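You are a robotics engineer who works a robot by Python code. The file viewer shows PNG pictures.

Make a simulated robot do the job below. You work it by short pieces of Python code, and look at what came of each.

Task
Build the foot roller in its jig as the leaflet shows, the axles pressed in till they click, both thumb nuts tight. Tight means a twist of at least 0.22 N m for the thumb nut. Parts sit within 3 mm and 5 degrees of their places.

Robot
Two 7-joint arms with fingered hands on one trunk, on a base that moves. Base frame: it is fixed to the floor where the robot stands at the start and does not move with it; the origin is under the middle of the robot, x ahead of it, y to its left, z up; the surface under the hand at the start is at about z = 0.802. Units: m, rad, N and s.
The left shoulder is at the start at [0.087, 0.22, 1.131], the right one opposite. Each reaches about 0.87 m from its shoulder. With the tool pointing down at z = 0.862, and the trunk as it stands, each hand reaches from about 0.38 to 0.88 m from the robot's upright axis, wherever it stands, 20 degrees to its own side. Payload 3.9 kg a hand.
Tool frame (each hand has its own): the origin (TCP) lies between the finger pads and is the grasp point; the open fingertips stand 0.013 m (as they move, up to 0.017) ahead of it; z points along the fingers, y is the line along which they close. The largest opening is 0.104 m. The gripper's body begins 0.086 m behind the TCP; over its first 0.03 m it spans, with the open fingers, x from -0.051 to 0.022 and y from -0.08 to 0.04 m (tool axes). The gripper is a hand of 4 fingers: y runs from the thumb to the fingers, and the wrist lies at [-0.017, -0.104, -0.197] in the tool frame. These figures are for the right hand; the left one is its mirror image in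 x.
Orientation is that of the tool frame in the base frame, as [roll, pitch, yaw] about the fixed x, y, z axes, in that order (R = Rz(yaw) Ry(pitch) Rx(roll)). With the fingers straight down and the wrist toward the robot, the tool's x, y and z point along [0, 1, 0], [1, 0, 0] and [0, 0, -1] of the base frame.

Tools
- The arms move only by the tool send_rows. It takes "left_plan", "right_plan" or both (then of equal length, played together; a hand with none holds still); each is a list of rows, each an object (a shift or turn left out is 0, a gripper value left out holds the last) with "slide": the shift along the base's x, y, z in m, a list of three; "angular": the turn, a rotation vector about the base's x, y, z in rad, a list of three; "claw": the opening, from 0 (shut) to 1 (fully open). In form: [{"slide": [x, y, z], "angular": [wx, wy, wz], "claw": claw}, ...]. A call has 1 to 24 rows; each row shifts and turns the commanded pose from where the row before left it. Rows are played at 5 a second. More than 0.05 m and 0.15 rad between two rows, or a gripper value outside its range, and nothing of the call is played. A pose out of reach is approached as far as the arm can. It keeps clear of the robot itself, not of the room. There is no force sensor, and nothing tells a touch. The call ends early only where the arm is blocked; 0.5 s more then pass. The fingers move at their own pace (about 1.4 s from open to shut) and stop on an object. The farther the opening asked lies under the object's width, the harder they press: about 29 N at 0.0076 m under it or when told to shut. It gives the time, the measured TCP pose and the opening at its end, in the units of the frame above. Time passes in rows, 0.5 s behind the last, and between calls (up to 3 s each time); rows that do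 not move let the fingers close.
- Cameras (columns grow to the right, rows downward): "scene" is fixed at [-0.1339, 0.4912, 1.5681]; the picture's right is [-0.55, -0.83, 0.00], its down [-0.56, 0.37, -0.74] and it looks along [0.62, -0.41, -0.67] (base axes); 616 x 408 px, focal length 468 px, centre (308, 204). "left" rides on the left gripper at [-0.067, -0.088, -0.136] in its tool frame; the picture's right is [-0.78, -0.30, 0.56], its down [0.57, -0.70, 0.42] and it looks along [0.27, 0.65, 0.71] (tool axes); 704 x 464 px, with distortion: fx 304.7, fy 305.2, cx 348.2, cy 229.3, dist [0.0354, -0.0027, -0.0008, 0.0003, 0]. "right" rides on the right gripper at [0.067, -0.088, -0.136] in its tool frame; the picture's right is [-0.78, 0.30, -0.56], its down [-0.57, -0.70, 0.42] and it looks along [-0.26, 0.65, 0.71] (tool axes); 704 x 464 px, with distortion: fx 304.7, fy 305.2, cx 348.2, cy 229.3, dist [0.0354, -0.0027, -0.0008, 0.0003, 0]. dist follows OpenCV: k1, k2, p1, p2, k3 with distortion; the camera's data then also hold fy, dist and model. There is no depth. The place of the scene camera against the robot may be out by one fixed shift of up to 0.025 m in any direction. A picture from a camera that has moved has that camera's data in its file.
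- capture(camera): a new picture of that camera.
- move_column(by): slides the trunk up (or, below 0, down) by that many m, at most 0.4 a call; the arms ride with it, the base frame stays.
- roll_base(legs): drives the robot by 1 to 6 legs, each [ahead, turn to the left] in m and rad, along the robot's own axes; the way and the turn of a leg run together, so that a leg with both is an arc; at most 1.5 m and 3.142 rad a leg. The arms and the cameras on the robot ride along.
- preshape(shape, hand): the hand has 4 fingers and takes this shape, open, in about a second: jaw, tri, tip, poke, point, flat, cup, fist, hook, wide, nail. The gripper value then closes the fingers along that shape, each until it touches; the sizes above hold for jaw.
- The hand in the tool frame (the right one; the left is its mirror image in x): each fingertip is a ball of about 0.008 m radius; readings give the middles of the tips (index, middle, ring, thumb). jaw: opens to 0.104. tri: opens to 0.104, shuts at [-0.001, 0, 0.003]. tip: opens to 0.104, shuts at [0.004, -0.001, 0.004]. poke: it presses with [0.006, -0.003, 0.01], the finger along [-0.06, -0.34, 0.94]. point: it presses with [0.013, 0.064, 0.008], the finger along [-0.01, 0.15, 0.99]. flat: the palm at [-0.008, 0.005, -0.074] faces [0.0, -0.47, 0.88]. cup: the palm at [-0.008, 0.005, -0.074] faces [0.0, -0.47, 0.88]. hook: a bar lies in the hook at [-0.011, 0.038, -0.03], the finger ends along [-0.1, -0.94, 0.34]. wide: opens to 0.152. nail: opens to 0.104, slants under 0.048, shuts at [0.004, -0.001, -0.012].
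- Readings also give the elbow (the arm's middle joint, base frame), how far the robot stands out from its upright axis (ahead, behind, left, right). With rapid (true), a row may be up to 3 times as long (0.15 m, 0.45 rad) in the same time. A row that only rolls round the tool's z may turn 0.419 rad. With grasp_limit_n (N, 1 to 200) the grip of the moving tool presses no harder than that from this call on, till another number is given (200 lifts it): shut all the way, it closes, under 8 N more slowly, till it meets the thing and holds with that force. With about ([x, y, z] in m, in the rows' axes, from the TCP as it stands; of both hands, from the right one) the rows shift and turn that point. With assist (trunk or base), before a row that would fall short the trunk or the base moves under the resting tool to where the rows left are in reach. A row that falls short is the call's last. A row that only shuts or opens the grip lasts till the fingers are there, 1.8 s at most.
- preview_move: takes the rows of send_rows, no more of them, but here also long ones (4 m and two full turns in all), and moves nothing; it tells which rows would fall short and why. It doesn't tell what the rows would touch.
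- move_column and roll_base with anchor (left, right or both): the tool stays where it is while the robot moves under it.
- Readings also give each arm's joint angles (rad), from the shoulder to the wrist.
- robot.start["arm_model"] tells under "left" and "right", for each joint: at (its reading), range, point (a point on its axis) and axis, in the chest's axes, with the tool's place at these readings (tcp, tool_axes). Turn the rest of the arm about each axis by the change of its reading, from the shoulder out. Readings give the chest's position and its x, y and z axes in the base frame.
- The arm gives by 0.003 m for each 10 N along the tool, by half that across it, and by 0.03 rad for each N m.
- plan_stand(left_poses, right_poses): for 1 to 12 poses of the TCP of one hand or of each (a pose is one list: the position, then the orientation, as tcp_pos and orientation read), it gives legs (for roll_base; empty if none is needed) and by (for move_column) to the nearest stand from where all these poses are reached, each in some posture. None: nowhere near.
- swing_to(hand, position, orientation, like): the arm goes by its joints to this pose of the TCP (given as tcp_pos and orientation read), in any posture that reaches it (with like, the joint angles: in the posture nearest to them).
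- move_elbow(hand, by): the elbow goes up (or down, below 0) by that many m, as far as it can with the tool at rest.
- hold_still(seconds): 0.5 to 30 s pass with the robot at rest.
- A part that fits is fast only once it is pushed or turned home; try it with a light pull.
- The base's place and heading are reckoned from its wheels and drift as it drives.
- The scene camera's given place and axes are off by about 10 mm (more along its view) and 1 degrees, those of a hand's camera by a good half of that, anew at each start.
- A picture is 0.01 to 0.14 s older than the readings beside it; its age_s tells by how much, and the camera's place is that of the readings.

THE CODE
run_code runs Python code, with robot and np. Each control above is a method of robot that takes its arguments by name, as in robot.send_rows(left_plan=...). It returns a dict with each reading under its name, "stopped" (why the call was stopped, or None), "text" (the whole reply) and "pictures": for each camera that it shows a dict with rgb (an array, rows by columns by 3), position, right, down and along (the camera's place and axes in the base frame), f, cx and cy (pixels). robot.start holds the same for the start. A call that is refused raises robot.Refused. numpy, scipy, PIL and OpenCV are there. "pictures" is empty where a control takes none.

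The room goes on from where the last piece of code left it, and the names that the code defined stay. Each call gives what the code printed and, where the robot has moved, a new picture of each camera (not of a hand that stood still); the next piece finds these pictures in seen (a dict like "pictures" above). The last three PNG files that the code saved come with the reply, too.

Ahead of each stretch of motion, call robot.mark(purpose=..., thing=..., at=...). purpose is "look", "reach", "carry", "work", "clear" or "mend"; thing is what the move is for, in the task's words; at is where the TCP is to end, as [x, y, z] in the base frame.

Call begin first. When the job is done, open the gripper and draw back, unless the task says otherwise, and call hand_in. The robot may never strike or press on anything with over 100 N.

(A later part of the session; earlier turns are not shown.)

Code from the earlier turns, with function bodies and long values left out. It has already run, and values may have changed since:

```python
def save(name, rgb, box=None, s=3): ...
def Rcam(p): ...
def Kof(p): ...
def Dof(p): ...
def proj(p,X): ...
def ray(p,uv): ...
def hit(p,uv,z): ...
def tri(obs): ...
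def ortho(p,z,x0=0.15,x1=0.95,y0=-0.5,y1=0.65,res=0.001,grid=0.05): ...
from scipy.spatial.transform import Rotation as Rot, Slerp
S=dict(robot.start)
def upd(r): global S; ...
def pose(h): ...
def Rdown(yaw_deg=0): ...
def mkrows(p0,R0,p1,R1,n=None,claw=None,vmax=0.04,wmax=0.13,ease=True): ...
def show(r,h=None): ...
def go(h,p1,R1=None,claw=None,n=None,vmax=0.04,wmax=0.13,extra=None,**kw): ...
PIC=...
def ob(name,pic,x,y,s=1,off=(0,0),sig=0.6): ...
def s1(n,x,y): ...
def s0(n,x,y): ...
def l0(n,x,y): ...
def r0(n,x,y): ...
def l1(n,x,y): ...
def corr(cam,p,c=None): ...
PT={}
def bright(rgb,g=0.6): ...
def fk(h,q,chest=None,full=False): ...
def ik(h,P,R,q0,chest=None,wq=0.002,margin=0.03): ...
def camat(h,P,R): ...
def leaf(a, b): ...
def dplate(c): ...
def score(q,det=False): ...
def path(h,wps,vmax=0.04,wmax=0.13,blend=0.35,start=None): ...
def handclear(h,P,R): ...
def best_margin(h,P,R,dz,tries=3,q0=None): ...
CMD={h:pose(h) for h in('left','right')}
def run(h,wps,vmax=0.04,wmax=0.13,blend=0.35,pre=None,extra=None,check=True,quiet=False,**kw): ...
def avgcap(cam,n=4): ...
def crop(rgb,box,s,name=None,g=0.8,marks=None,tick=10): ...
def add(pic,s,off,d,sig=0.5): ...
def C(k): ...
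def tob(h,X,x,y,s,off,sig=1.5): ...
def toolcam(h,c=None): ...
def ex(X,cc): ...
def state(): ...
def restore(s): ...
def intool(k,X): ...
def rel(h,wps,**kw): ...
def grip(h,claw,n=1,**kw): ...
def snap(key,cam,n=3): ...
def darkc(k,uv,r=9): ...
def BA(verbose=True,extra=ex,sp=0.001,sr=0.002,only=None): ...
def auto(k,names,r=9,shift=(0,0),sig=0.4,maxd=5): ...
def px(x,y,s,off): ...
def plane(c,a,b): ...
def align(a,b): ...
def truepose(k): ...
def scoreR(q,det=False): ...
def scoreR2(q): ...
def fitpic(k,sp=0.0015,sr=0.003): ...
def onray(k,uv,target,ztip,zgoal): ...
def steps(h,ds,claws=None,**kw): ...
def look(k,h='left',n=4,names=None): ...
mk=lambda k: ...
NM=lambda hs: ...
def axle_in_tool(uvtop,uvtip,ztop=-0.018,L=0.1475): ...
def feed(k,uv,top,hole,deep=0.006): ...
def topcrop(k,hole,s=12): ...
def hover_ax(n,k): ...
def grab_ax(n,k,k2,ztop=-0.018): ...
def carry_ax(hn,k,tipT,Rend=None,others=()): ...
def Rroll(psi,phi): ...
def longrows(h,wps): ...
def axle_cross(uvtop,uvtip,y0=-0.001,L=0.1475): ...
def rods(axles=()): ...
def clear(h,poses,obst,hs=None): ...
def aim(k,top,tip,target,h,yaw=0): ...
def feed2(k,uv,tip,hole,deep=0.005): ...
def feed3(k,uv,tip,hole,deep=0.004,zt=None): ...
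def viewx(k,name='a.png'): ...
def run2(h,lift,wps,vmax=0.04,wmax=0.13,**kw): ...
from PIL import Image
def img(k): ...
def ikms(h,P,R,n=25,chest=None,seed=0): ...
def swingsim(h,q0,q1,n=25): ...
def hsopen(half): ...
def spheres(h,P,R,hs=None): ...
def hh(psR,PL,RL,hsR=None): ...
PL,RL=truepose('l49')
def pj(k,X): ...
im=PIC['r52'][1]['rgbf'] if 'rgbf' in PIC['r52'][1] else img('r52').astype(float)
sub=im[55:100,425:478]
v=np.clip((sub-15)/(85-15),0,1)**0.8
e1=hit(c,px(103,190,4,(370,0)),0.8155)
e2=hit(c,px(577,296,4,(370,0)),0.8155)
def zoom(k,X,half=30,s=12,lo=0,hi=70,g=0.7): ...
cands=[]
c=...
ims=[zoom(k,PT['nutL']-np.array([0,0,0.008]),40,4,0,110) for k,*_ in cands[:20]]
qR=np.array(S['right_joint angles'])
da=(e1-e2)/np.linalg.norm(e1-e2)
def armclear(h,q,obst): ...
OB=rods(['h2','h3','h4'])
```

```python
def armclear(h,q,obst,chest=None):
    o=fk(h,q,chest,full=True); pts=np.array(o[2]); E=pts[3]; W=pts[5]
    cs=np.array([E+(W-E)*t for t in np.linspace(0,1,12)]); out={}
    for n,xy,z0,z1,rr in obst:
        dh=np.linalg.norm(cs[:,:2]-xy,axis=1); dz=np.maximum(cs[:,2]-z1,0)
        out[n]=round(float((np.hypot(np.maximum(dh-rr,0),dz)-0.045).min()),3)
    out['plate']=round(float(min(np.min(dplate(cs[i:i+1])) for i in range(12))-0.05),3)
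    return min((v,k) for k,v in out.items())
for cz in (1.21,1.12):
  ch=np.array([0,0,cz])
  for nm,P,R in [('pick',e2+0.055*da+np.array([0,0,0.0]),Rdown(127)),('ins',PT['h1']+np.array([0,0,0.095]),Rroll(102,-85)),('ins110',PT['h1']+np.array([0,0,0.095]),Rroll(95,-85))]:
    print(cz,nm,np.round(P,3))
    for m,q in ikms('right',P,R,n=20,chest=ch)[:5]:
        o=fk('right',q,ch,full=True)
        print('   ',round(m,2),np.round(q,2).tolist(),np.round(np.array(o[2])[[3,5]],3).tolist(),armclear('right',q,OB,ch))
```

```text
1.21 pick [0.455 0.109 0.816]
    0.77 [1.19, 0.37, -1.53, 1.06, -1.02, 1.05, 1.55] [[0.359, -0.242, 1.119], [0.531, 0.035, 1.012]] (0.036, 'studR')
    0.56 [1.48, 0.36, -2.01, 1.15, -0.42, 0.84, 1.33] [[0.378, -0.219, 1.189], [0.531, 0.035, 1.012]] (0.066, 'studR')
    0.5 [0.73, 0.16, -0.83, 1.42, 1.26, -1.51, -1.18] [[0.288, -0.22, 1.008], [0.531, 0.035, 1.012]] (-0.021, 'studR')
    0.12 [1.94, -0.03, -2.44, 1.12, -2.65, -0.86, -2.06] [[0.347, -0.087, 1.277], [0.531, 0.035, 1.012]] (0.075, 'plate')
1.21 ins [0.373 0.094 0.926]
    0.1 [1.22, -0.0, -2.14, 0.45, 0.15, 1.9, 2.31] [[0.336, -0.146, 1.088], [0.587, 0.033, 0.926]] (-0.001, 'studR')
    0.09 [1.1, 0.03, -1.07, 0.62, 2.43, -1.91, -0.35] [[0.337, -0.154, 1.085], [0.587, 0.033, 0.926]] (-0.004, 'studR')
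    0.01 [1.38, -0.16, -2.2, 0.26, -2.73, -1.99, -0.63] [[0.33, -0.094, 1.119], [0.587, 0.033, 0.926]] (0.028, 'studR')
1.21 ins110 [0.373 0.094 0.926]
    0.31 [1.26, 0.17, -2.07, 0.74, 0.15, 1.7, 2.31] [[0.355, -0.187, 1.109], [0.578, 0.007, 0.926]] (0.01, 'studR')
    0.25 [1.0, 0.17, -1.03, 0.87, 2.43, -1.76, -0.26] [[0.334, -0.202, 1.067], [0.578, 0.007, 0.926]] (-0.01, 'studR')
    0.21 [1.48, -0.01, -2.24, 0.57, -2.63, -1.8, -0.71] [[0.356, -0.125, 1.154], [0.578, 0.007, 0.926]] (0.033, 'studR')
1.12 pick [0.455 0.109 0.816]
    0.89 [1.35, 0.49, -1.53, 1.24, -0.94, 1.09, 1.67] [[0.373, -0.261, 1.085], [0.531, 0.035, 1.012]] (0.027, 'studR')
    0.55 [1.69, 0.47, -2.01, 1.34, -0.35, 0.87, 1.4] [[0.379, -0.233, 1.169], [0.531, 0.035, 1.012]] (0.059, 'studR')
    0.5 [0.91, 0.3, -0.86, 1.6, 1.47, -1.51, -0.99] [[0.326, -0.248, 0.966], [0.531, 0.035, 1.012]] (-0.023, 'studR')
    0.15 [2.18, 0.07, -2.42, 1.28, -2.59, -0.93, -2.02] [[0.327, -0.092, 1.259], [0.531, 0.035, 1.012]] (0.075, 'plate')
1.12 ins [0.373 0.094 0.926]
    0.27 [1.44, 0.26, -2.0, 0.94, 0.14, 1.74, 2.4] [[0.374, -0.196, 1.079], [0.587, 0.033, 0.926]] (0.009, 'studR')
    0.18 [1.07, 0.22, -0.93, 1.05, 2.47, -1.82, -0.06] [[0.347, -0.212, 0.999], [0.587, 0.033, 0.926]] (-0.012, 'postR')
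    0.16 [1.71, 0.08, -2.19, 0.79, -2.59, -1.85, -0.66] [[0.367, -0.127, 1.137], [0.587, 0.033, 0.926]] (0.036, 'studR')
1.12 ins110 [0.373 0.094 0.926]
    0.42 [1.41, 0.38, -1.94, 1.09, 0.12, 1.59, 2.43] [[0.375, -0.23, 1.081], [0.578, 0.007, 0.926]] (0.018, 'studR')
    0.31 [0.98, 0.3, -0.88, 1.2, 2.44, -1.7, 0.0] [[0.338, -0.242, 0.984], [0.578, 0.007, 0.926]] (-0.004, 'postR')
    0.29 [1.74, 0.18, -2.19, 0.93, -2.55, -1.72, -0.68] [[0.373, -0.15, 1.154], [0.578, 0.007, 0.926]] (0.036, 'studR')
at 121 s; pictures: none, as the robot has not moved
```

```python
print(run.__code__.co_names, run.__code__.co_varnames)
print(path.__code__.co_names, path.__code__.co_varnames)
o=path('left',[(CMD['left'][0]+np.array([0,0,0.05]),CMD['left'][1],0.0)])
print(type(o),len(o)); print(o)
print(CMD)
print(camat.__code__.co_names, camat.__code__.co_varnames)
```

```text
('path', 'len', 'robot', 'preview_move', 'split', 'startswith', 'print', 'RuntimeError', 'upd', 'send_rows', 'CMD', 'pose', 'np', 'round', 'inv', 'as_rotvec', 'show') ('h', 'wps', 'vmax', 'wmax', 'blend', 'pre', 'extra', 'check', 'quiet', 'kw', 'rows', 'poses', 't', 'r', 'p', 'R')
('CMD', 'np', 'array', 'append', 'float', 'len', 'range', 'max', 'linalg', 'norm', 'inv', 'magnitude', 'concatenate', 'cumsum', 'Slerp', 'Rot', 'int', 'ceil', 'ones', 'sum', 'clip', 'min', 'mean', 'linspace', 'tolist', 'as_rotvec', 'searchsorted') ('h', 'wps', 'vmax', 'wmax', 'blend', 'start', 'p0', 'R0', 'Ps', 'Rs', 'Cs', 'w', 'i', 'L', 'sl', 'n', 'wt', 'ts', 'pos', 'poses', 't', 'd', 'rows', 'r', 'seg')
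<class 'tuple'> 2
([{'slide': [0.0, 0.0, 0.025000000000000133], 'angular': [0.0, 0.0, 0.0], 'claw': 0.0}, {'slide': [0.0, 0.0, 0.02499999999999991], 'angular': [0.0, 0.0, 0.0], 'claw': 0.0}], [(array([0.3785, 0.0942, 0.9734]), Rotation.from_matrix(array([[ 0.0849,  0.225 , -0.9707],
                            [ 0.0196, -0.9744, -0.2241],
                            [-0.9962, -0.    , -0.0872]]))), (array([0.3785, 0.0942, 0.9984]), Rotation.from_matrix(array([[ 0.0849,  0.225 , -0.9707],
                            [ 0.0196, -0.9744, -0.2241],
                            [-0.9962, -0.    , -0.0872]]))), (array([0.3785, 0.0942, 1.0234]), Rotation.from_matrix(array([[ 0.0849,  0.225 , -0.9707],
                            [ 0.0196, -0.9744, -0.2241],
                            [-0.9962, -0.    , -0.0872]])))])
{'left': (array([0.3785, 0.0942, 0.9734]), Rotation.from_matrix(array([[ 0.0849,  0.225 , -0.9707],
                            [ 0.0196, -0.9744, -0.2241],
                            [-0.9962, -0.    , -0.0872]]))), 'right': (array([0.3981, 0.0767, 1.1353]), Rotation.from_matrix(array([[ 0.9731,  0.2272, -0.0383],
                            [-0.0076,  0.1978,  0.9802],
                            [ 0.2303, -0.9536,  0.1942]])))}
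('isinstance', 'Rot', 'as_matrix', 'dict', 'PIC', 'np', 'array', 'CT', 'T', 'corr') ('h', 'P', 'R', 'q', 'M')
at 121 s; pictures: none, as the robot has not moved
```

```python
def rotabout(P,R,T,rv):
    r=Rot.from_rotvec(rv); return T+r.apply(P-T), r*R
def pjc(c,X): return np.asarray(proj(c,np.asarray(X,float))).reshape(-1,2)
T0=np.array([0.42,0.11,0.82])
Po,Ro=rotabout(*CMD['right'],T0,[np.radians(17),0,0]); Po,Ro=rotabout(Po,Ro,T0,[0,0,np.radians(14)])
Po=Po+np.array([0.0,0,-0.02])
c=camat('right',Po,Ro); print(Po,c['position'])
Gp=e2+0.112*da
print(np.round(pjc(c,[PT['h1'],PT['h1']+[0,0,0.11],Gp,Gp+[0,0,0.1],e1,e2,PT['h2'],PT['th2'],PT['h3']])))
q,e=ik('right',Po,Ro,qR); print(np.round(q,2),e,armclear('right',q,OB))
rowsR,psR=path('right',[(Po,Ro,0.1)])
print(len(rowsR),{k:v for k,v in clear('right',psR,OB,hsopen(0.03)).items() if v[0]<0.08})
Rp=Rdown(-53)
wl=[(np.array([0.385,0.098,0.985]),Rroll(-80,60),0.0),(np.array([0.43,0.115,0.985]),Rroll(-68,25),0.0),(np.array([0.475,0.135,0.955]),Rroll(-55,3),0.0)]
rowsL,psL=path('left',wl)
print(len(rowsL))
for p in psL: print(np.round(p[0],3),{k:v for k,v in clear('left',[p],OB).items() if v[0]<0.04},hh([(Po,Ro)],p[0],p[1])[0])
print({k:v for k,v in clear('left',[(Gp+[0,0,-0.006],Rp)],OB).items() if v[0]<0.05})
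```

```text
[ 0.4288 -0.0157  1.0918] [ 0.5208 -0.1651  1.1182]
[[493. 137.]
 [434. 197.]
 [422.  43.]
 [364.  91.]
 [398.  27.]
 [502.  96.]
 [529. 121.]
 [444. 209.]
 [578.  99.]]
[ 0.24  0.82 -0.66  1.7  -0.83  1.08 -1.92] 4.365703519244064e-05 (0.131, 'studR')
4 {'postR': (0.051, 12), 'studR': (0.021, 12), 'h3': (0.068, 9), 'h4': (0.045, 12)}
13
[0.379 0.094 0.973] {'plate': (0.033, 19), 'postL': (0.017, 3), 'studL': (0.017, 3), 'h2': (0.022, 7)} 0.099
[0.379 0.095 0.975] {'plate': (0.025, 19), 'postL': (0.02, 2), 'studL': (0.017, 3), 'h2': (0.023, 7)} 0.096
[0.381 0.096 0.978] {'plate': (0.011, 19), 'postL': (0.021, 2), 'studL': (0.019, 3), 'h2': (0.025, 1)} 0.089
[0.383 0.097 0.982] {'plate': (-0.001, 19), 'postL': (0.023, 2), 'studL': (0.019, 2), 'h2': (0.027, 1)} 0.082
[0.387 0.099 0.984] {'plate': (-0.007, 19), 'postL': (0.025, 2), 'studL': (0.019, 2), 'h2': (0.029, 1)} 0.076
[0.394 0.102 0.985] {'plate': (0.002, 19), 'postL': (0.027, 2), 'studL': (0.022, 2), 'h2': (0.034, 0)} 0.076
[0.403 0.105 0.985] {'plate': (0.017, 19), 'postL': (0.031, 2), 'studL': (0.027, 2), 'h2': (0.039, 0)} 0.077
[0.412 0.108 0.985] {'plate': (0.036, 19), 'postL': (0.036, 2), 'studL': (0.033, 2)} 0.079
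[0.421 0.112 0.985] {} 0.081
[0.431 0.115 0.983] {} 0.083
[0.443 0.121 0.976] {} 0.089
[0.456 0.126 0.968] {} 0.096
[0.469 0.132 0.959] {} 0.104
[0.475 0.135 0.955] {} 0.108
{'table': (-0.016, 0), 'postL': (0.002, 18), 'studL': (0.009, 18)}
at 121 s; pictures: none, as the robot has not moved
```

```python
from scipy.optimize import minimize
def minclear(h,ps,hs=None,ob=None):
    cl=clear(h,ps,OB if ob is None else ob,hs); return min((v[0],k) for k,v in cl.items())
best=[]
rng=np.random.default_rng(1)
for i in range(250):
    x=np.array([0.375,0.098,0.995,-68,62,0.40,0.11,1.0,-58,25])+rng.normal(size=10)*np.array([.01,.008,.012,7,5,.015,.01,.012,6,6])
    wl=[(x[:3],Rroll(x[3],x[4]),0.0),(x[5:8],Rroll(x[8],x[9]),0.0),(np.array([0.475,0.14,0.955]),Rroll(-55,3),0.0)]
    rows,ps=path('left',wl)
    best.append((minclear('left',ps[2:])[0],len(rows),x))
best.sort(key=lambda b:-b[0])
for b in best[:5]: print(b[0],b[1],np.round(b[2],3).tolist())
Po=Po+np.array([0,0,0.015])
```

```text
0.019 14 [0.396, 0.089, 0.99, -53.701, 65.234, 0.41, 0.105, 0.98, -56.995, 25.654]
0.017 13 [0.386, 0.09, 0.985, -65.147, 58.573, 0.404, 0.091, 1.009, -52.918, 25.262]
0.016 13 [0.387, 0.096, 0.985, -62.734, 63.267, 0.413, 0.107, 0.982, -58.66, 22.325]
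0.016 14 [0.39, 0.086, 0.965, -63.682, 74.739, 0.385, 0.097, 1.007, -63.044, 21.964]
0.016 14 [0.383, 0.087, 0.991, -68.111, 60.23, 0.394, 0.094, 1.02, -57.106, 16.28]
at 121 s; pictures: none, as the robot has not moved
```

```python
def both(wl,wr,dl=0,dr=0,kl={},kr={},**kw):
    rl,pl=path('left',wl,**kl); rr,pr=path('right',wr,**kr)
    z=lambda: {'slide':[0,0,0],'angular':[0,0,0]}
    rl=[z() for _ in range(dl)]+rl; rr=[z() for _ in range(dr)]+rr
    n=max(len(rl),len(rr)); rl+= [z() for _ in range(n-len(rl))]; rr+=[z() for _ in range(n-len(rr))]
    assert n<=24,n
    pv=robot.preview_move(left_plan=rl,right_plan=rr)
    tx=pv['text'] if isinstance(pv,dict) else str(pv)
    print('PREVIEW',[l for l in tx.split('\n') if not any(l.startswith(k) for k in S.keys())][:4])
    return rl,rr,pl,pr
def go2(pl_,**kw):
    rl,rr,pl,pr=pl_
    r=robot.send_rows(left_plan=rl,right_plan=rr,**kw); upd(r)
    CMD['left']=pl[-1]; CMD['right']=pr[-1]
    print('stopped',r['stopped'],'t',r['clock'])
    for h in ('left','right'):
        p,R=pose(h); print(h,np.round(p,4),'err',np.round((p-CMD[h][0])*1000,1),np.round((R*CMD[h][1].inv()).as_rotvec(),3),S[h+'_opening'],S[h+'_joint angles'])
x=best[0][2]
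wl=[(x[:3],Rroll(x[3],x[4]),0.0),(x[5:8],Rroll(x[8],x[9]),0.0),(np.array([0.48,0.14,0.945]),Rroll(-53,0),0.0)]
plan=both(wl,[(Po,Ro,0.1)],dl=2)
```

```text
PREVIEW ['every row is in reach', 'left fingertips at the last pose, as now bent (base frame): [[0.477, 0.133, 0.943], [0.489, 0.147, 0.944], [0.501, 0.163, 1.01], [0.477, 0.144, 0.945]]', 'right fingertips at the last pose, as now bent (base frame): [[0.446, 0.019, 1.06], [0.424, 0.016, 1.055], [0.413, -0.07, 1.081], [0.422, -0.045, 1.158]]']
at 121 s; pictures: scene
```

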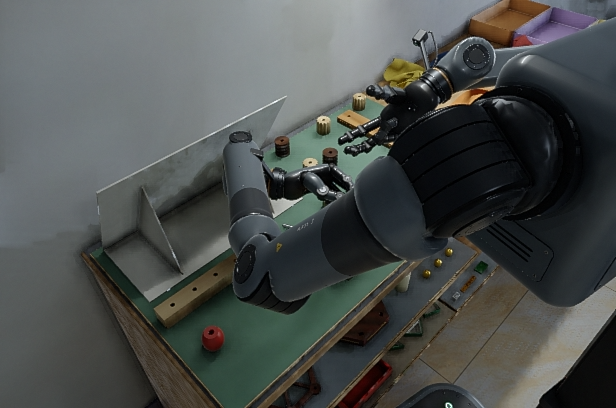

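```python
robot.mark(purpose='mend',thing='fourth axle',at=[float(v) for v in Gp])
go2(plan)
r=robot.preshape(shape='nail',hand='left'); upd(r)
print(S['left_fingertips'],S['left_opening'])
snap('l53','left',4); snap('r53','right',6)
Image.fromarray(bright(img('l53'))).resize((1408,928),Image.BICUBIC).save('b.png')
Image.fromarray(bright(img('r53'))).resize((1408,928),Image.BICUBIC).save('c.png')
```

```text
stopped None t 124.3
left [0.4786 0.1434 0.9464] err [-1.4  3.4  1.4] [ 0.005 -0.     0.002] 0.0 [0.171, 0.894, -0.538, 2.176, 0.902, -1.072, -0.086]
right [ 0.4273 -0.0152  1.1082] err [-1.5  0.5  1.4] [ 0.004 -0.001 -0.005] 0.0116 [0.26, 0.878, -0.686, 1.745, -0.777, 1.045, -1.922]
[[-0.0121, 0.0563, 0.0041], [0.0113, -0.0037, -0.0448], [0.0302, -0.0077, -0.056], [-0.0002, -0.0547, 0.0032]] 0.0953
at 131 s; pictures: scene, right, left, b.png, c.png
```

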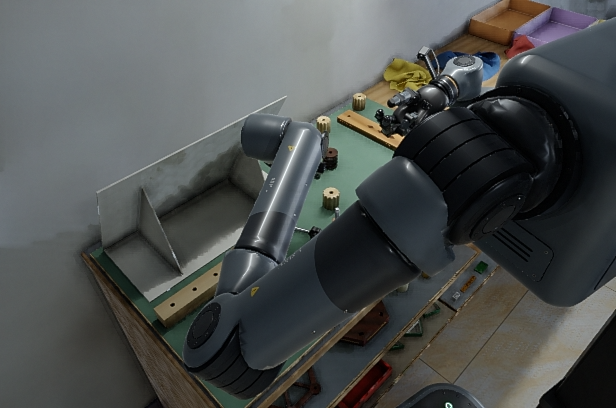

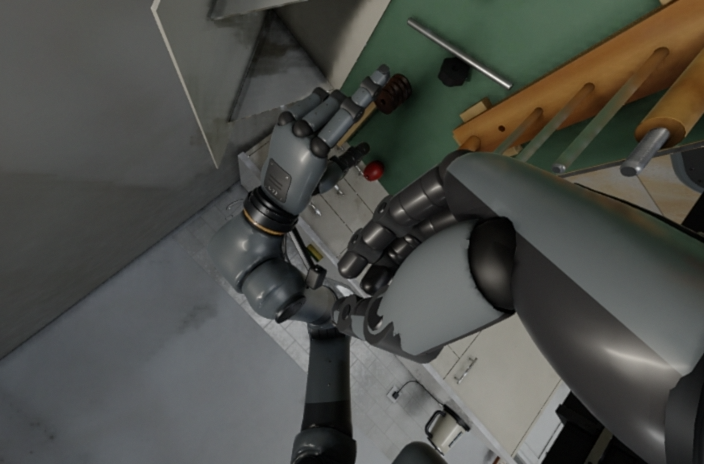

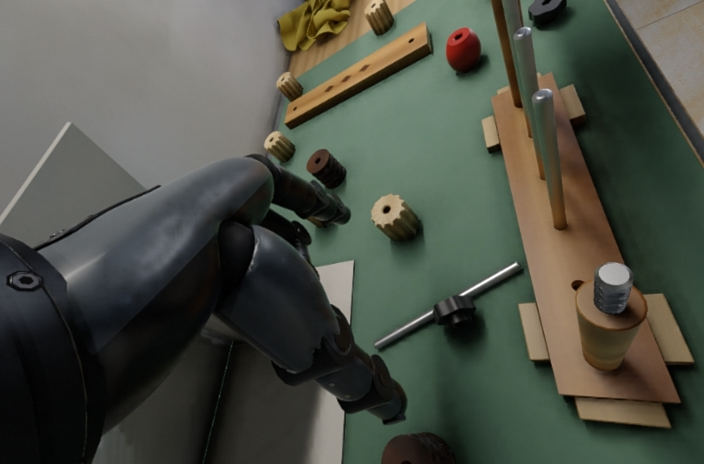

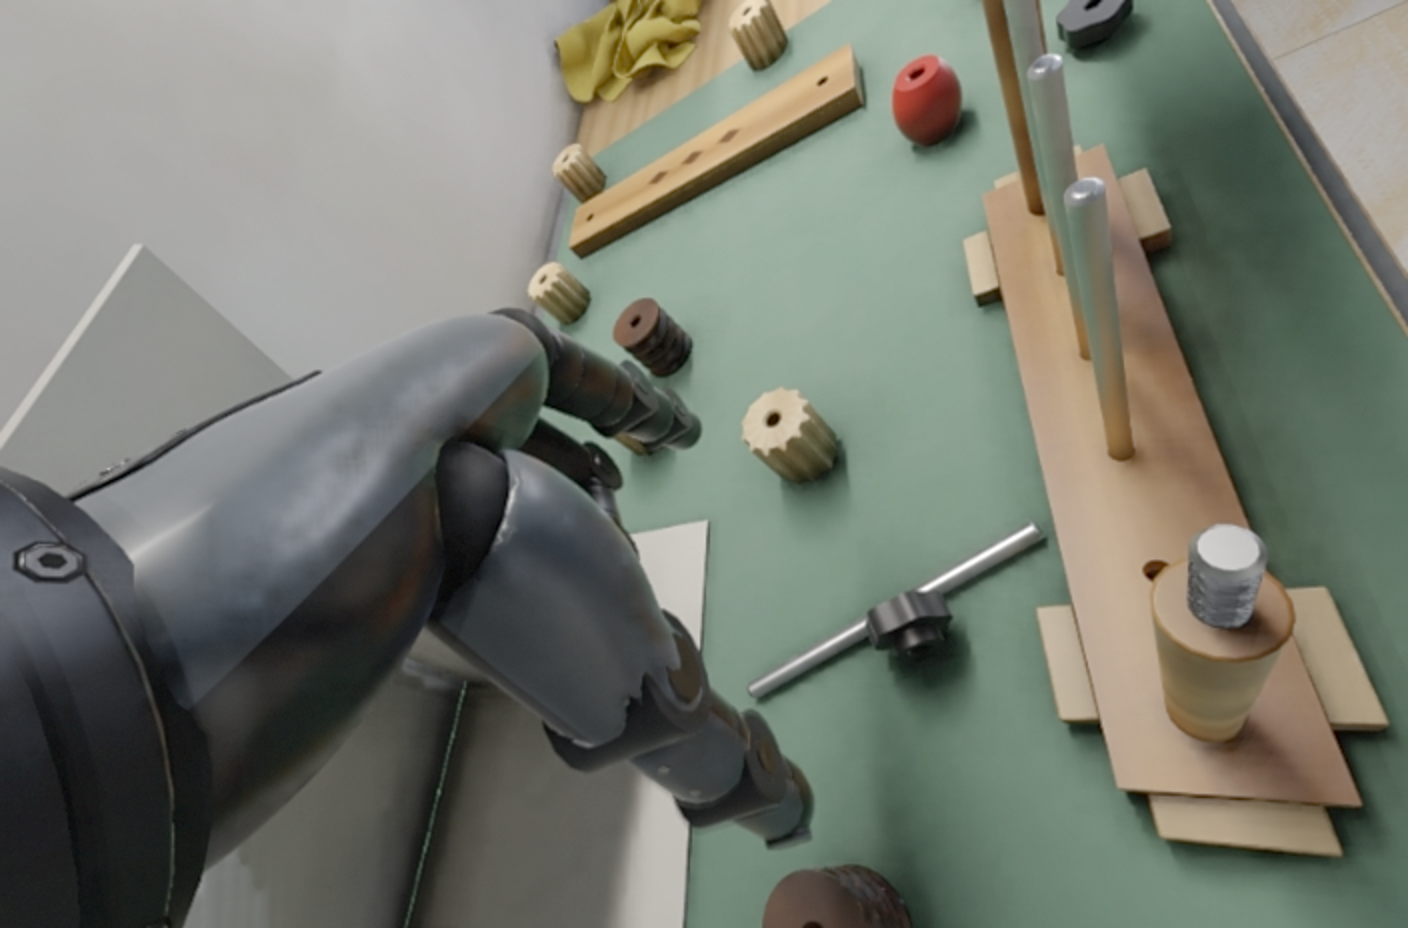

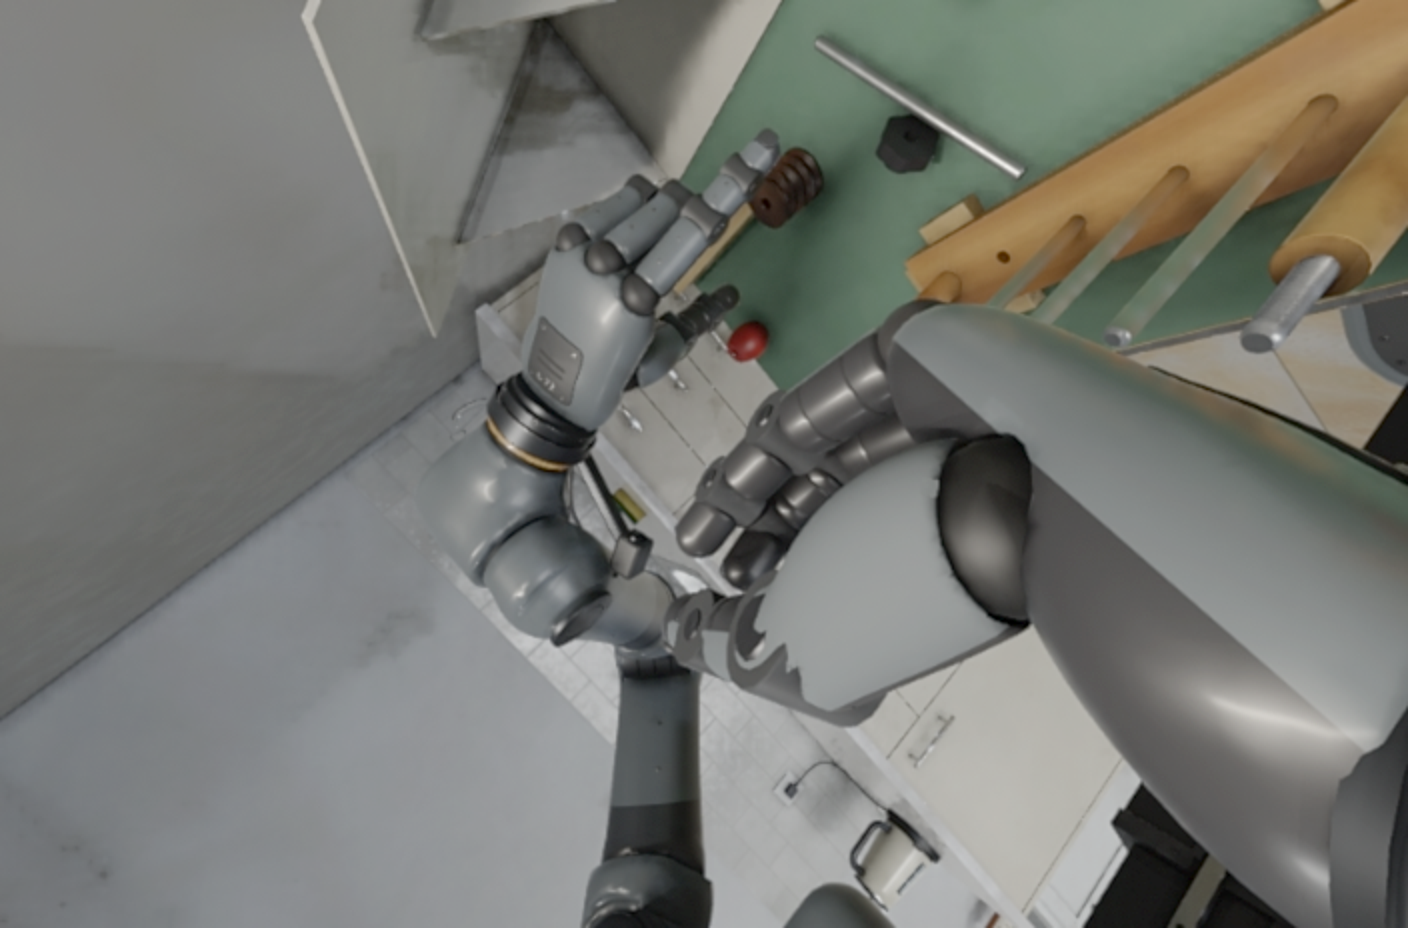

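```python
snap('l53','left',8)
auto('l53',['lE','dD','rR','lB','railN','railF'],r=6,sig=0.7,maxd=6)
add('l53',2,(0,0),{'studL':(1228,547),'th2':(1085,189)},sig=1.5)
add('l53',2,(0,0),{'h2':(1121,453)},sig=0.7)
fitpic('l53',sp=0.002,sr=0.004)
print(truepose('l53')[0]-CMD['left'][0])
crop(img('l53'),(360,245,540,365),8,'a.png',g=0.6,marks=pj('l53',[e1,e2]))
auto('r53',['h1'],r=7,sig=0.4,maxd=6)
crop(img('r53'),(395,5,555,150),7,'b.png',g=0.6,marks=pj('r53',[e1,e2,PT['h1'],PT['h2']]))
```

```text
lE [386.1 209.1] [ 1.  -0.5] 49
dD [317.4 160.3] [ 0.2 -0.7] 22
rR [458.   36.3] [0.6 0.2] 32
lB [271.1 139.3] [-0.4 -0.8] 9
railN [410.8  40.2] [ 0.1 -0.2] 16
railF [294.5 108.3] [-0.2 -0.6] 11
fit l53 [-2.3 -0.4  0.9 -1.1  4.8 -1.7] res [-0.1  0.6 -0.   0.5  0.4 -0.3  0.2  0.3  0.4 -0.1 -0.   0.1 -0.2  0.6 -0.5 -1.3 -0.3 -0.6]
[-0.0004  0.0019  0.0022]
h1 [501.3 128.3] [ 1.4 -1.2] 32
at 136 s; pictures: a.png, b.png
```

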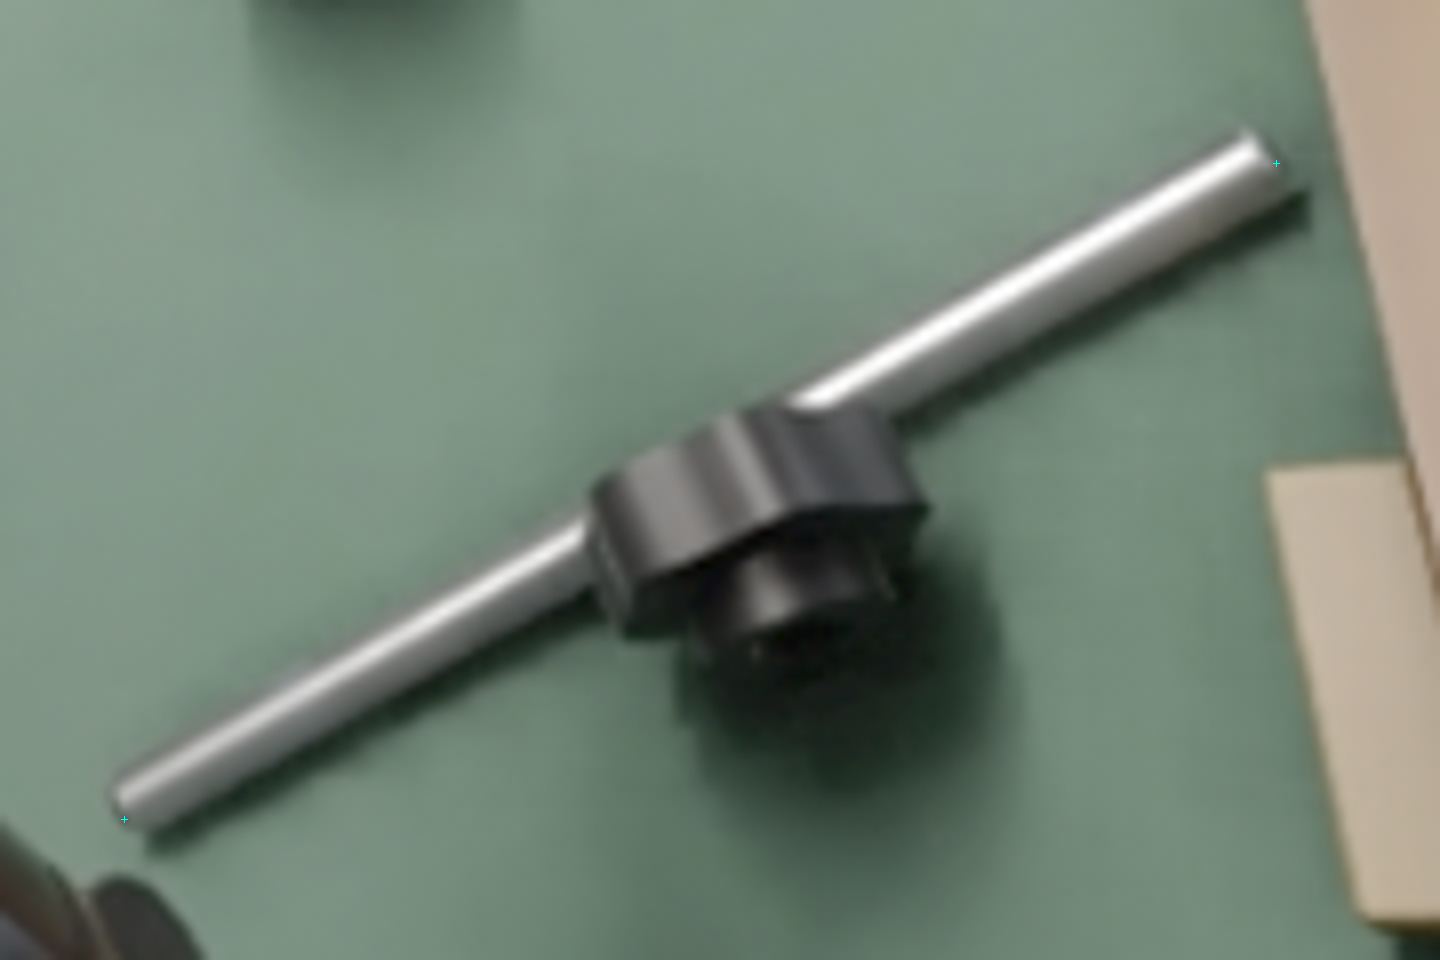

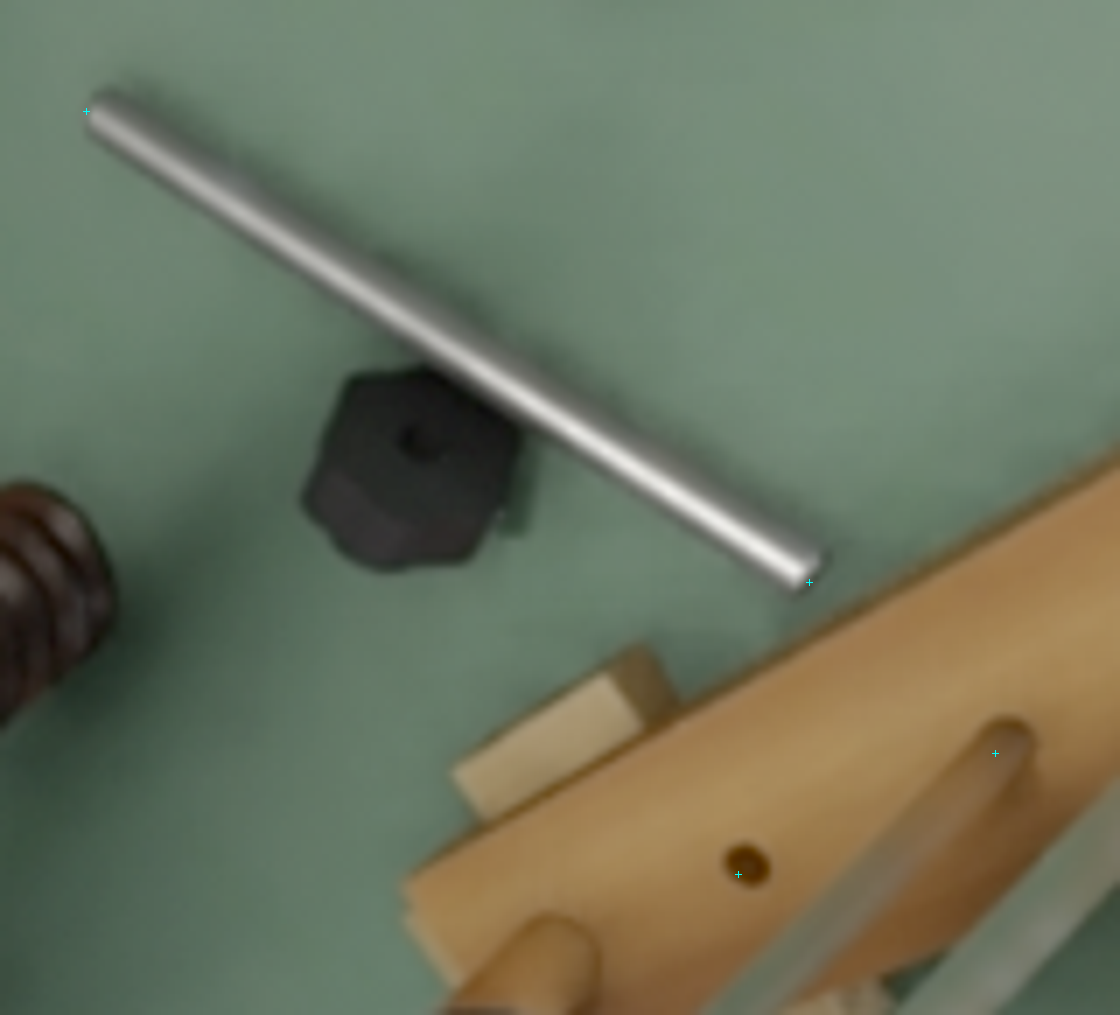

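```python
c=C('l53')
e1=hit(c,px(124,808,8,(360,245)),0.8155); e2=hit(c,px(1272,158,8,(360,245)),0.8155)
da=(e1-e2)/np.linalg.norm(e1-e2); yawA=np.degrees(np.arctan2(da[1],da[0]))
print(e1,e2,np.linalg.norm(e1-e2),yawA)
add('r53',7,(395,5),{'h2':(1006,742)},sig=0.7); add('r53',2,(0,0),{'th4':(1117,339),'studR':(1259,336),'h3':(1176,177),'h4':(1324,107)},sig=1.2); auto('r53',['dF'],r=5,sig=0.7,maxd=6)
fitpic('r53',sp=0.003,sr=0.01)
print(tri([(C('l53'),px(124,808,8,(360,245))),(C('r53'),px(97,108,7,(395,5)))]), tri([(C('l53'),px(1272,158,8,(360,245))),(C('r53'),px(810,574,7,(395,5)))]))
off=truepose('l53')[0]-CMD['left'][0]
Rp=Rdown(yawA-90)
Gp=e2+0.110*da
Pp=Gp-Rp.apply([-0.004,-0.001,0])-off; Pp[2]=0.838
print(Pp,camat('left',Pp+off,Rp)['position'])
run('left',[(Pp+np.array([0,0,0.03]),Rp,0.2),(Pp,Rp,0.165)],vmax=0.02,grasp_limit_n=5)
print(S['left_fingertips'],S['left_opening'])
snap('l54','left',4); snap('r54','right',4)
Image.fromarray(bright(img('l54'))).resize((1408,928),Image.BICUBIC).save('b.png')
crop(img('r54'),(280,0,520,200),5,'c.png',g=0.6)
```

```text
[0.5311 0.1645 0.8155] [0.4116 0.075  0.8155] 0.14922584057382782 36.85003755109549
dF [382.8 101.4] [ 1.2 -0.5] 17
fit r53 [-2.7  4.  -0.   5.3  2.1 -2.3] res [ 0.   0.1  0.1  0.2 -1.9 -0.3  0.8  1.3  0.7 -1.5 -1.1 -0.8  0.2 -0.2]
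(array([0.5305, 0.1646, 0.8169]), [array([-0.2,  0. ]), array([0.2, 0.1])]) (array([0.4118, 0.0757, 0.817 ]), [array([-0.6,  0.2]), array([0.3, 0.3])])
[0.5039 0.1407 0.838 ] [0.3934 0.1744 0.9851]
7 rows; err mm [-0.5  2.4  1.2] rot [ 0.004 -0.001  0.005]
left [0.5034 0.1431 0.8392] [-3.139 -0.003  0.648] open 0.0219 q [0.201, 0.754, -0.677, 1.854, 0.843, -0.874, -0.237] elb [0.1484, 0.402, 1.0864]
t 140.4 stopped None chest [0.0002, -0.0009, 1.3023]
[[-0.0088, 0.0154, -0.0122], [0.0112, -0.0037, -0.0458], [0.0302, -0.0078, -0.0541], [-0.0006, -0.0207, -0.0135]] 0.0219
at 140 s; pictures: scene, left, b.png, c.png
```

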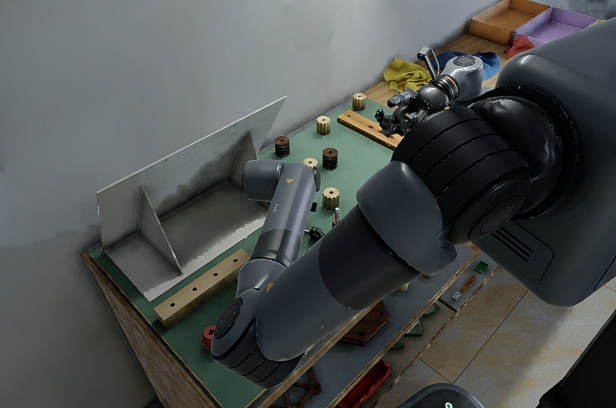

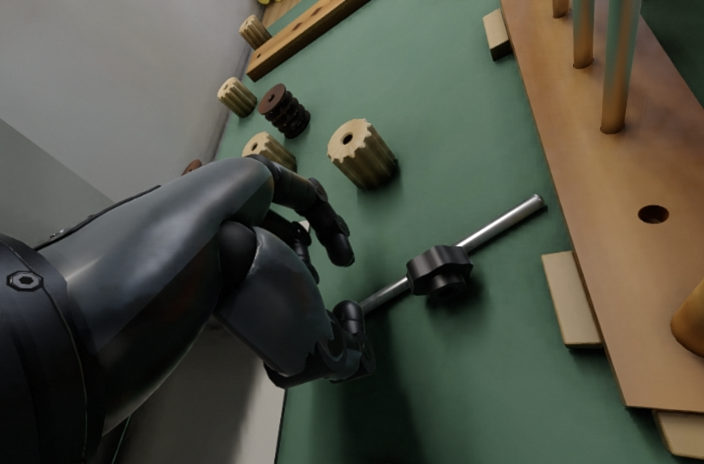

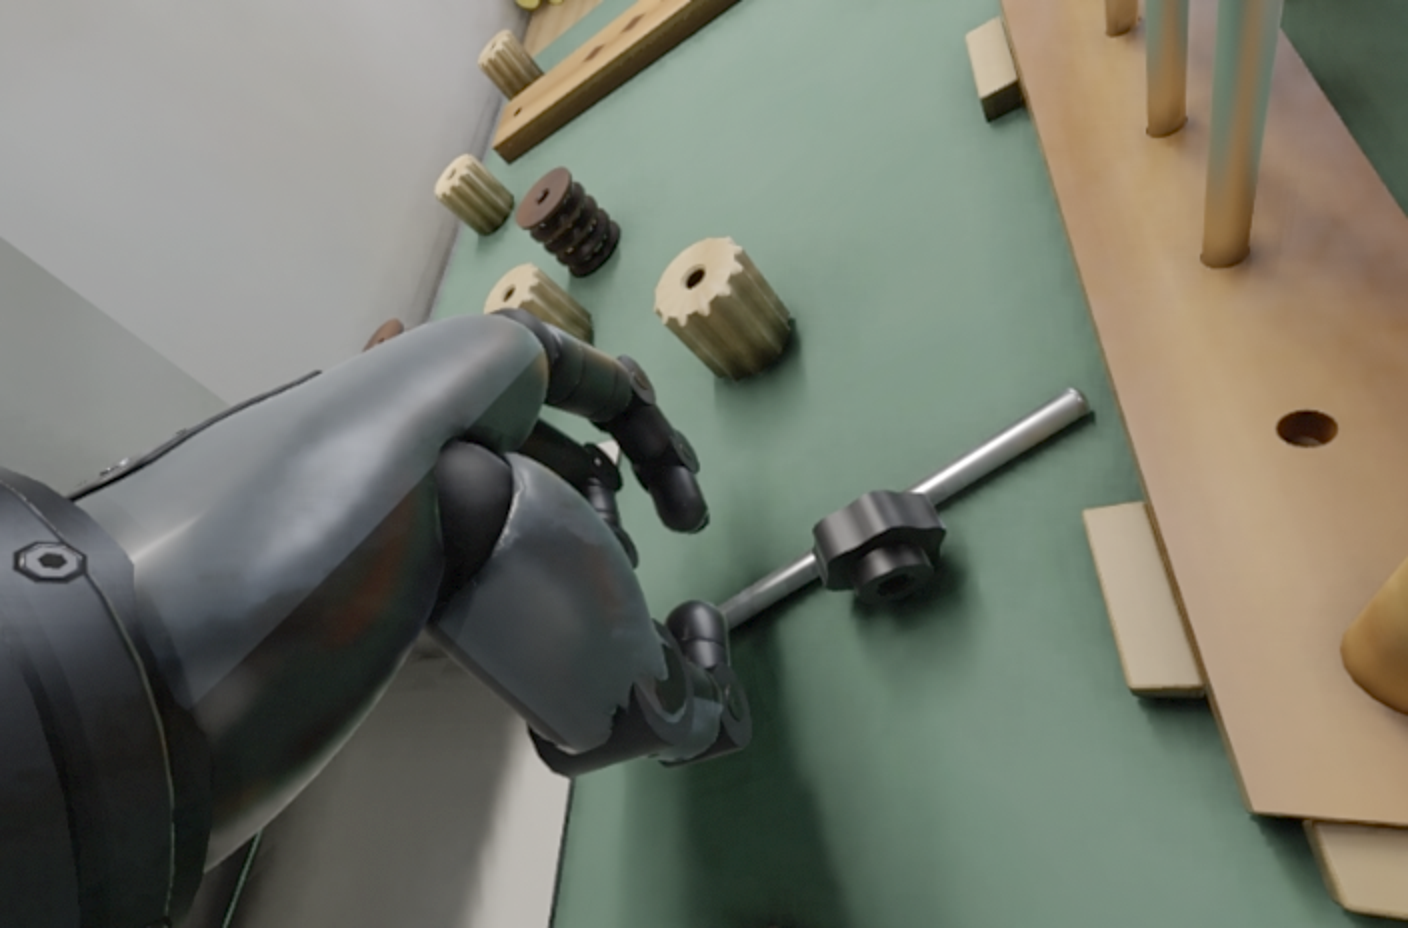

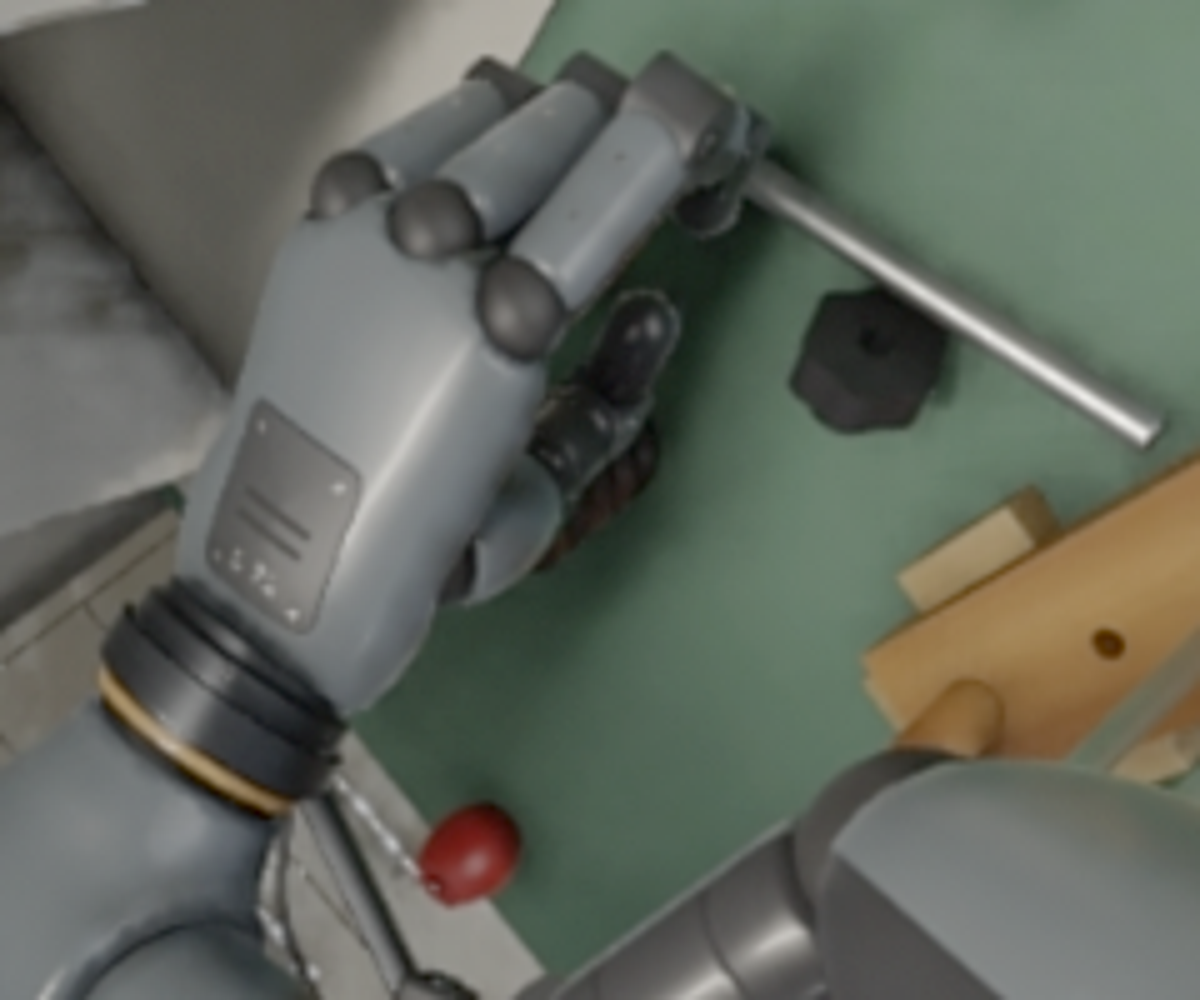

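```python
tcl=toolcam('left')
def onx(c,uv,x):
    d=np.asarray(ray(c,np.array(uv,float))).ravel(); p=np.array(c['position']); return p+d*(x-p[0])/d[0]
for nm,uv,x in [('thumb tip',(695,628),-0.0006),('thumb IP',(735,712),-0.008),('thumb IP back',(735,752),-0.006),('thumb MCP',(662,702),-0.011),('thumb back2',(670,765),0.0),('thumb back3',(560,776),0.0),('index tip',(683,505),-0.0088),('DIP',(684,452),-0.017),('PIP',(636,378),-0.019),('MCP',(515,335),-0.012)]:
    print(nm,np.round(onx(tcl,np.array(uv)/2,x),4))
print(S['left_fingertips'])
look('l54','left',4,names=[(['h1'],13,0.4),(['lE','dD','lC'],7,0.7),(['railF'],4,0.7)])
```

```text
thumb tip [-0.0006 -0.0196 -0.0116]
thumb IP [-0.008  -0.0466 -0.0201]
thumb IP back [-0.006  -0.0544 -0.0221]
thumb MCP [-0.011  -0.0505 -0.0527]
thumb back2 [ 0.     -0.0556 -0.0381]
thumb back3 [ 0.     -0.0591 -0.0684]
index tip [-0.0088  0.0177 -0.0101]
DIP [-0.017   0.0313 -0.0142]
PIP [-0.019   0.0495 -0.0335]
MCP [-0.012   0.0372 -0.0761]
[[-0.0088, 0.0154, -0.0122], [0.0112, -0.0037, -0.0458], [0.0302, -0.0078, -0.0541], [-0.0006, -0.0207, -0.0135]]
fit l54 [-0.4 -0.5  0.1 -2.2  1.5 -2.3] res [ 0.  -0.1 -0.5  0.2 -0.   0.4  0.   0.5  0.4 -0.3]
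true-cmd mm [0.3 0.2 1. ] rot [ 0.0009 -0.001   0.0053] true [0.5042 0.1409 0.839 ] tips [[-0.0088, 0.0154, -0.0122], [0.0112, -0.0037, -0.0458], [0.0302, -0.0078, -0.0541], [-0.0006, -0.0207, -0.0135]]
at 140 s; pictures: none, as the robot has not moved
```

```python
c=C('l54')
a1=hit(c,np.array([740,610])/2,0.816); a2=hit(c,np.array([1078,401])/2,0.816)
Pt,Rt=truepose('l54')
t1=Rt.inv().apply(a1-Pt); t2=Rt.inv().apply(a2-Pt); print(t1,t2)
y_at=t1[1]+(t2[1]-t1[1])*(-0.004-t1[0])/(t2[0]-t1[0]); print('axle y at pinch',y_at)
d=Rt.apply([0,y_at-(-0.002),0]); d[2]=0
dz=0.806-Pt[2]
steps('left',[d+np.array([0,0,-0.012]),[0,0,-0.010],[0,0,-0.006],[0,0,dz+0.028],[0,0,0]])
print(S['left_fingertips'])
grip('left',0.0,grasp_limit_n=5)
print(S['left_fingertips'],S['left_opening'])
steps('left',[[0,0,0.008]]*3)
print(S['left_fingertips'],S['left_opening'])
snap('l55','left',3); snap('r55','right',3)
Image.fromarray(bright(img('l55'))).resize((1408,928),Image.BICUBIC).save('b.png')
crop(img('r55'),(280,0,520,200),5,'c.png',g=0.6)
```

```text
[-0.0002 -0.0041  0.023 ] [-0.1127 -0.0041  0.0229]
axle y at pinch -0.004064453081436192
err mm [0.3 0.7 1.7] rot [ 0.005 -0.002  0.005] pos [0.5029 0.143  0.8067] open 0.0165 None 141.5
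[[-0.0091, 0.015, -0.0109], [0.0112, -0.0047, -0.0448], [0.0301, -0.0063, -0.0543], [-0.0007, -0.0173, -0.0136]]
opening 0.0052 tips [[-0.0081, 0.0079, -0.0107], [0.0102, -0.0041, -0.0462], [0.0301, -0.0063, -0.0543], [-0.0009, -0.012, -0.0135]] err [0.2 0.5 1.9] None 142.2
[[-0.0081, 0.0079, -0.0107], [0.0102, -0.0041, -0.0462], [0.0301, -0.0063, -0.0543], [-0.0009, -0.012, -0.0135]] 0.0052
err mm [-0.7  2.3  2. ] rot [ 0.002 -0.001  0.006] pos [0.5019 0.1446 0.831 ] open 0.0022 None 143.3
[[-0.0081, 0.006, -0.0129], [0.0108, -0.0029, -0.055], [0.0298, -0.0063, -0.0613], [-0.0012, -0.0116, -0.014]] 0.0022
at 144 s; pictures: scene, left, b.png, c.png
```

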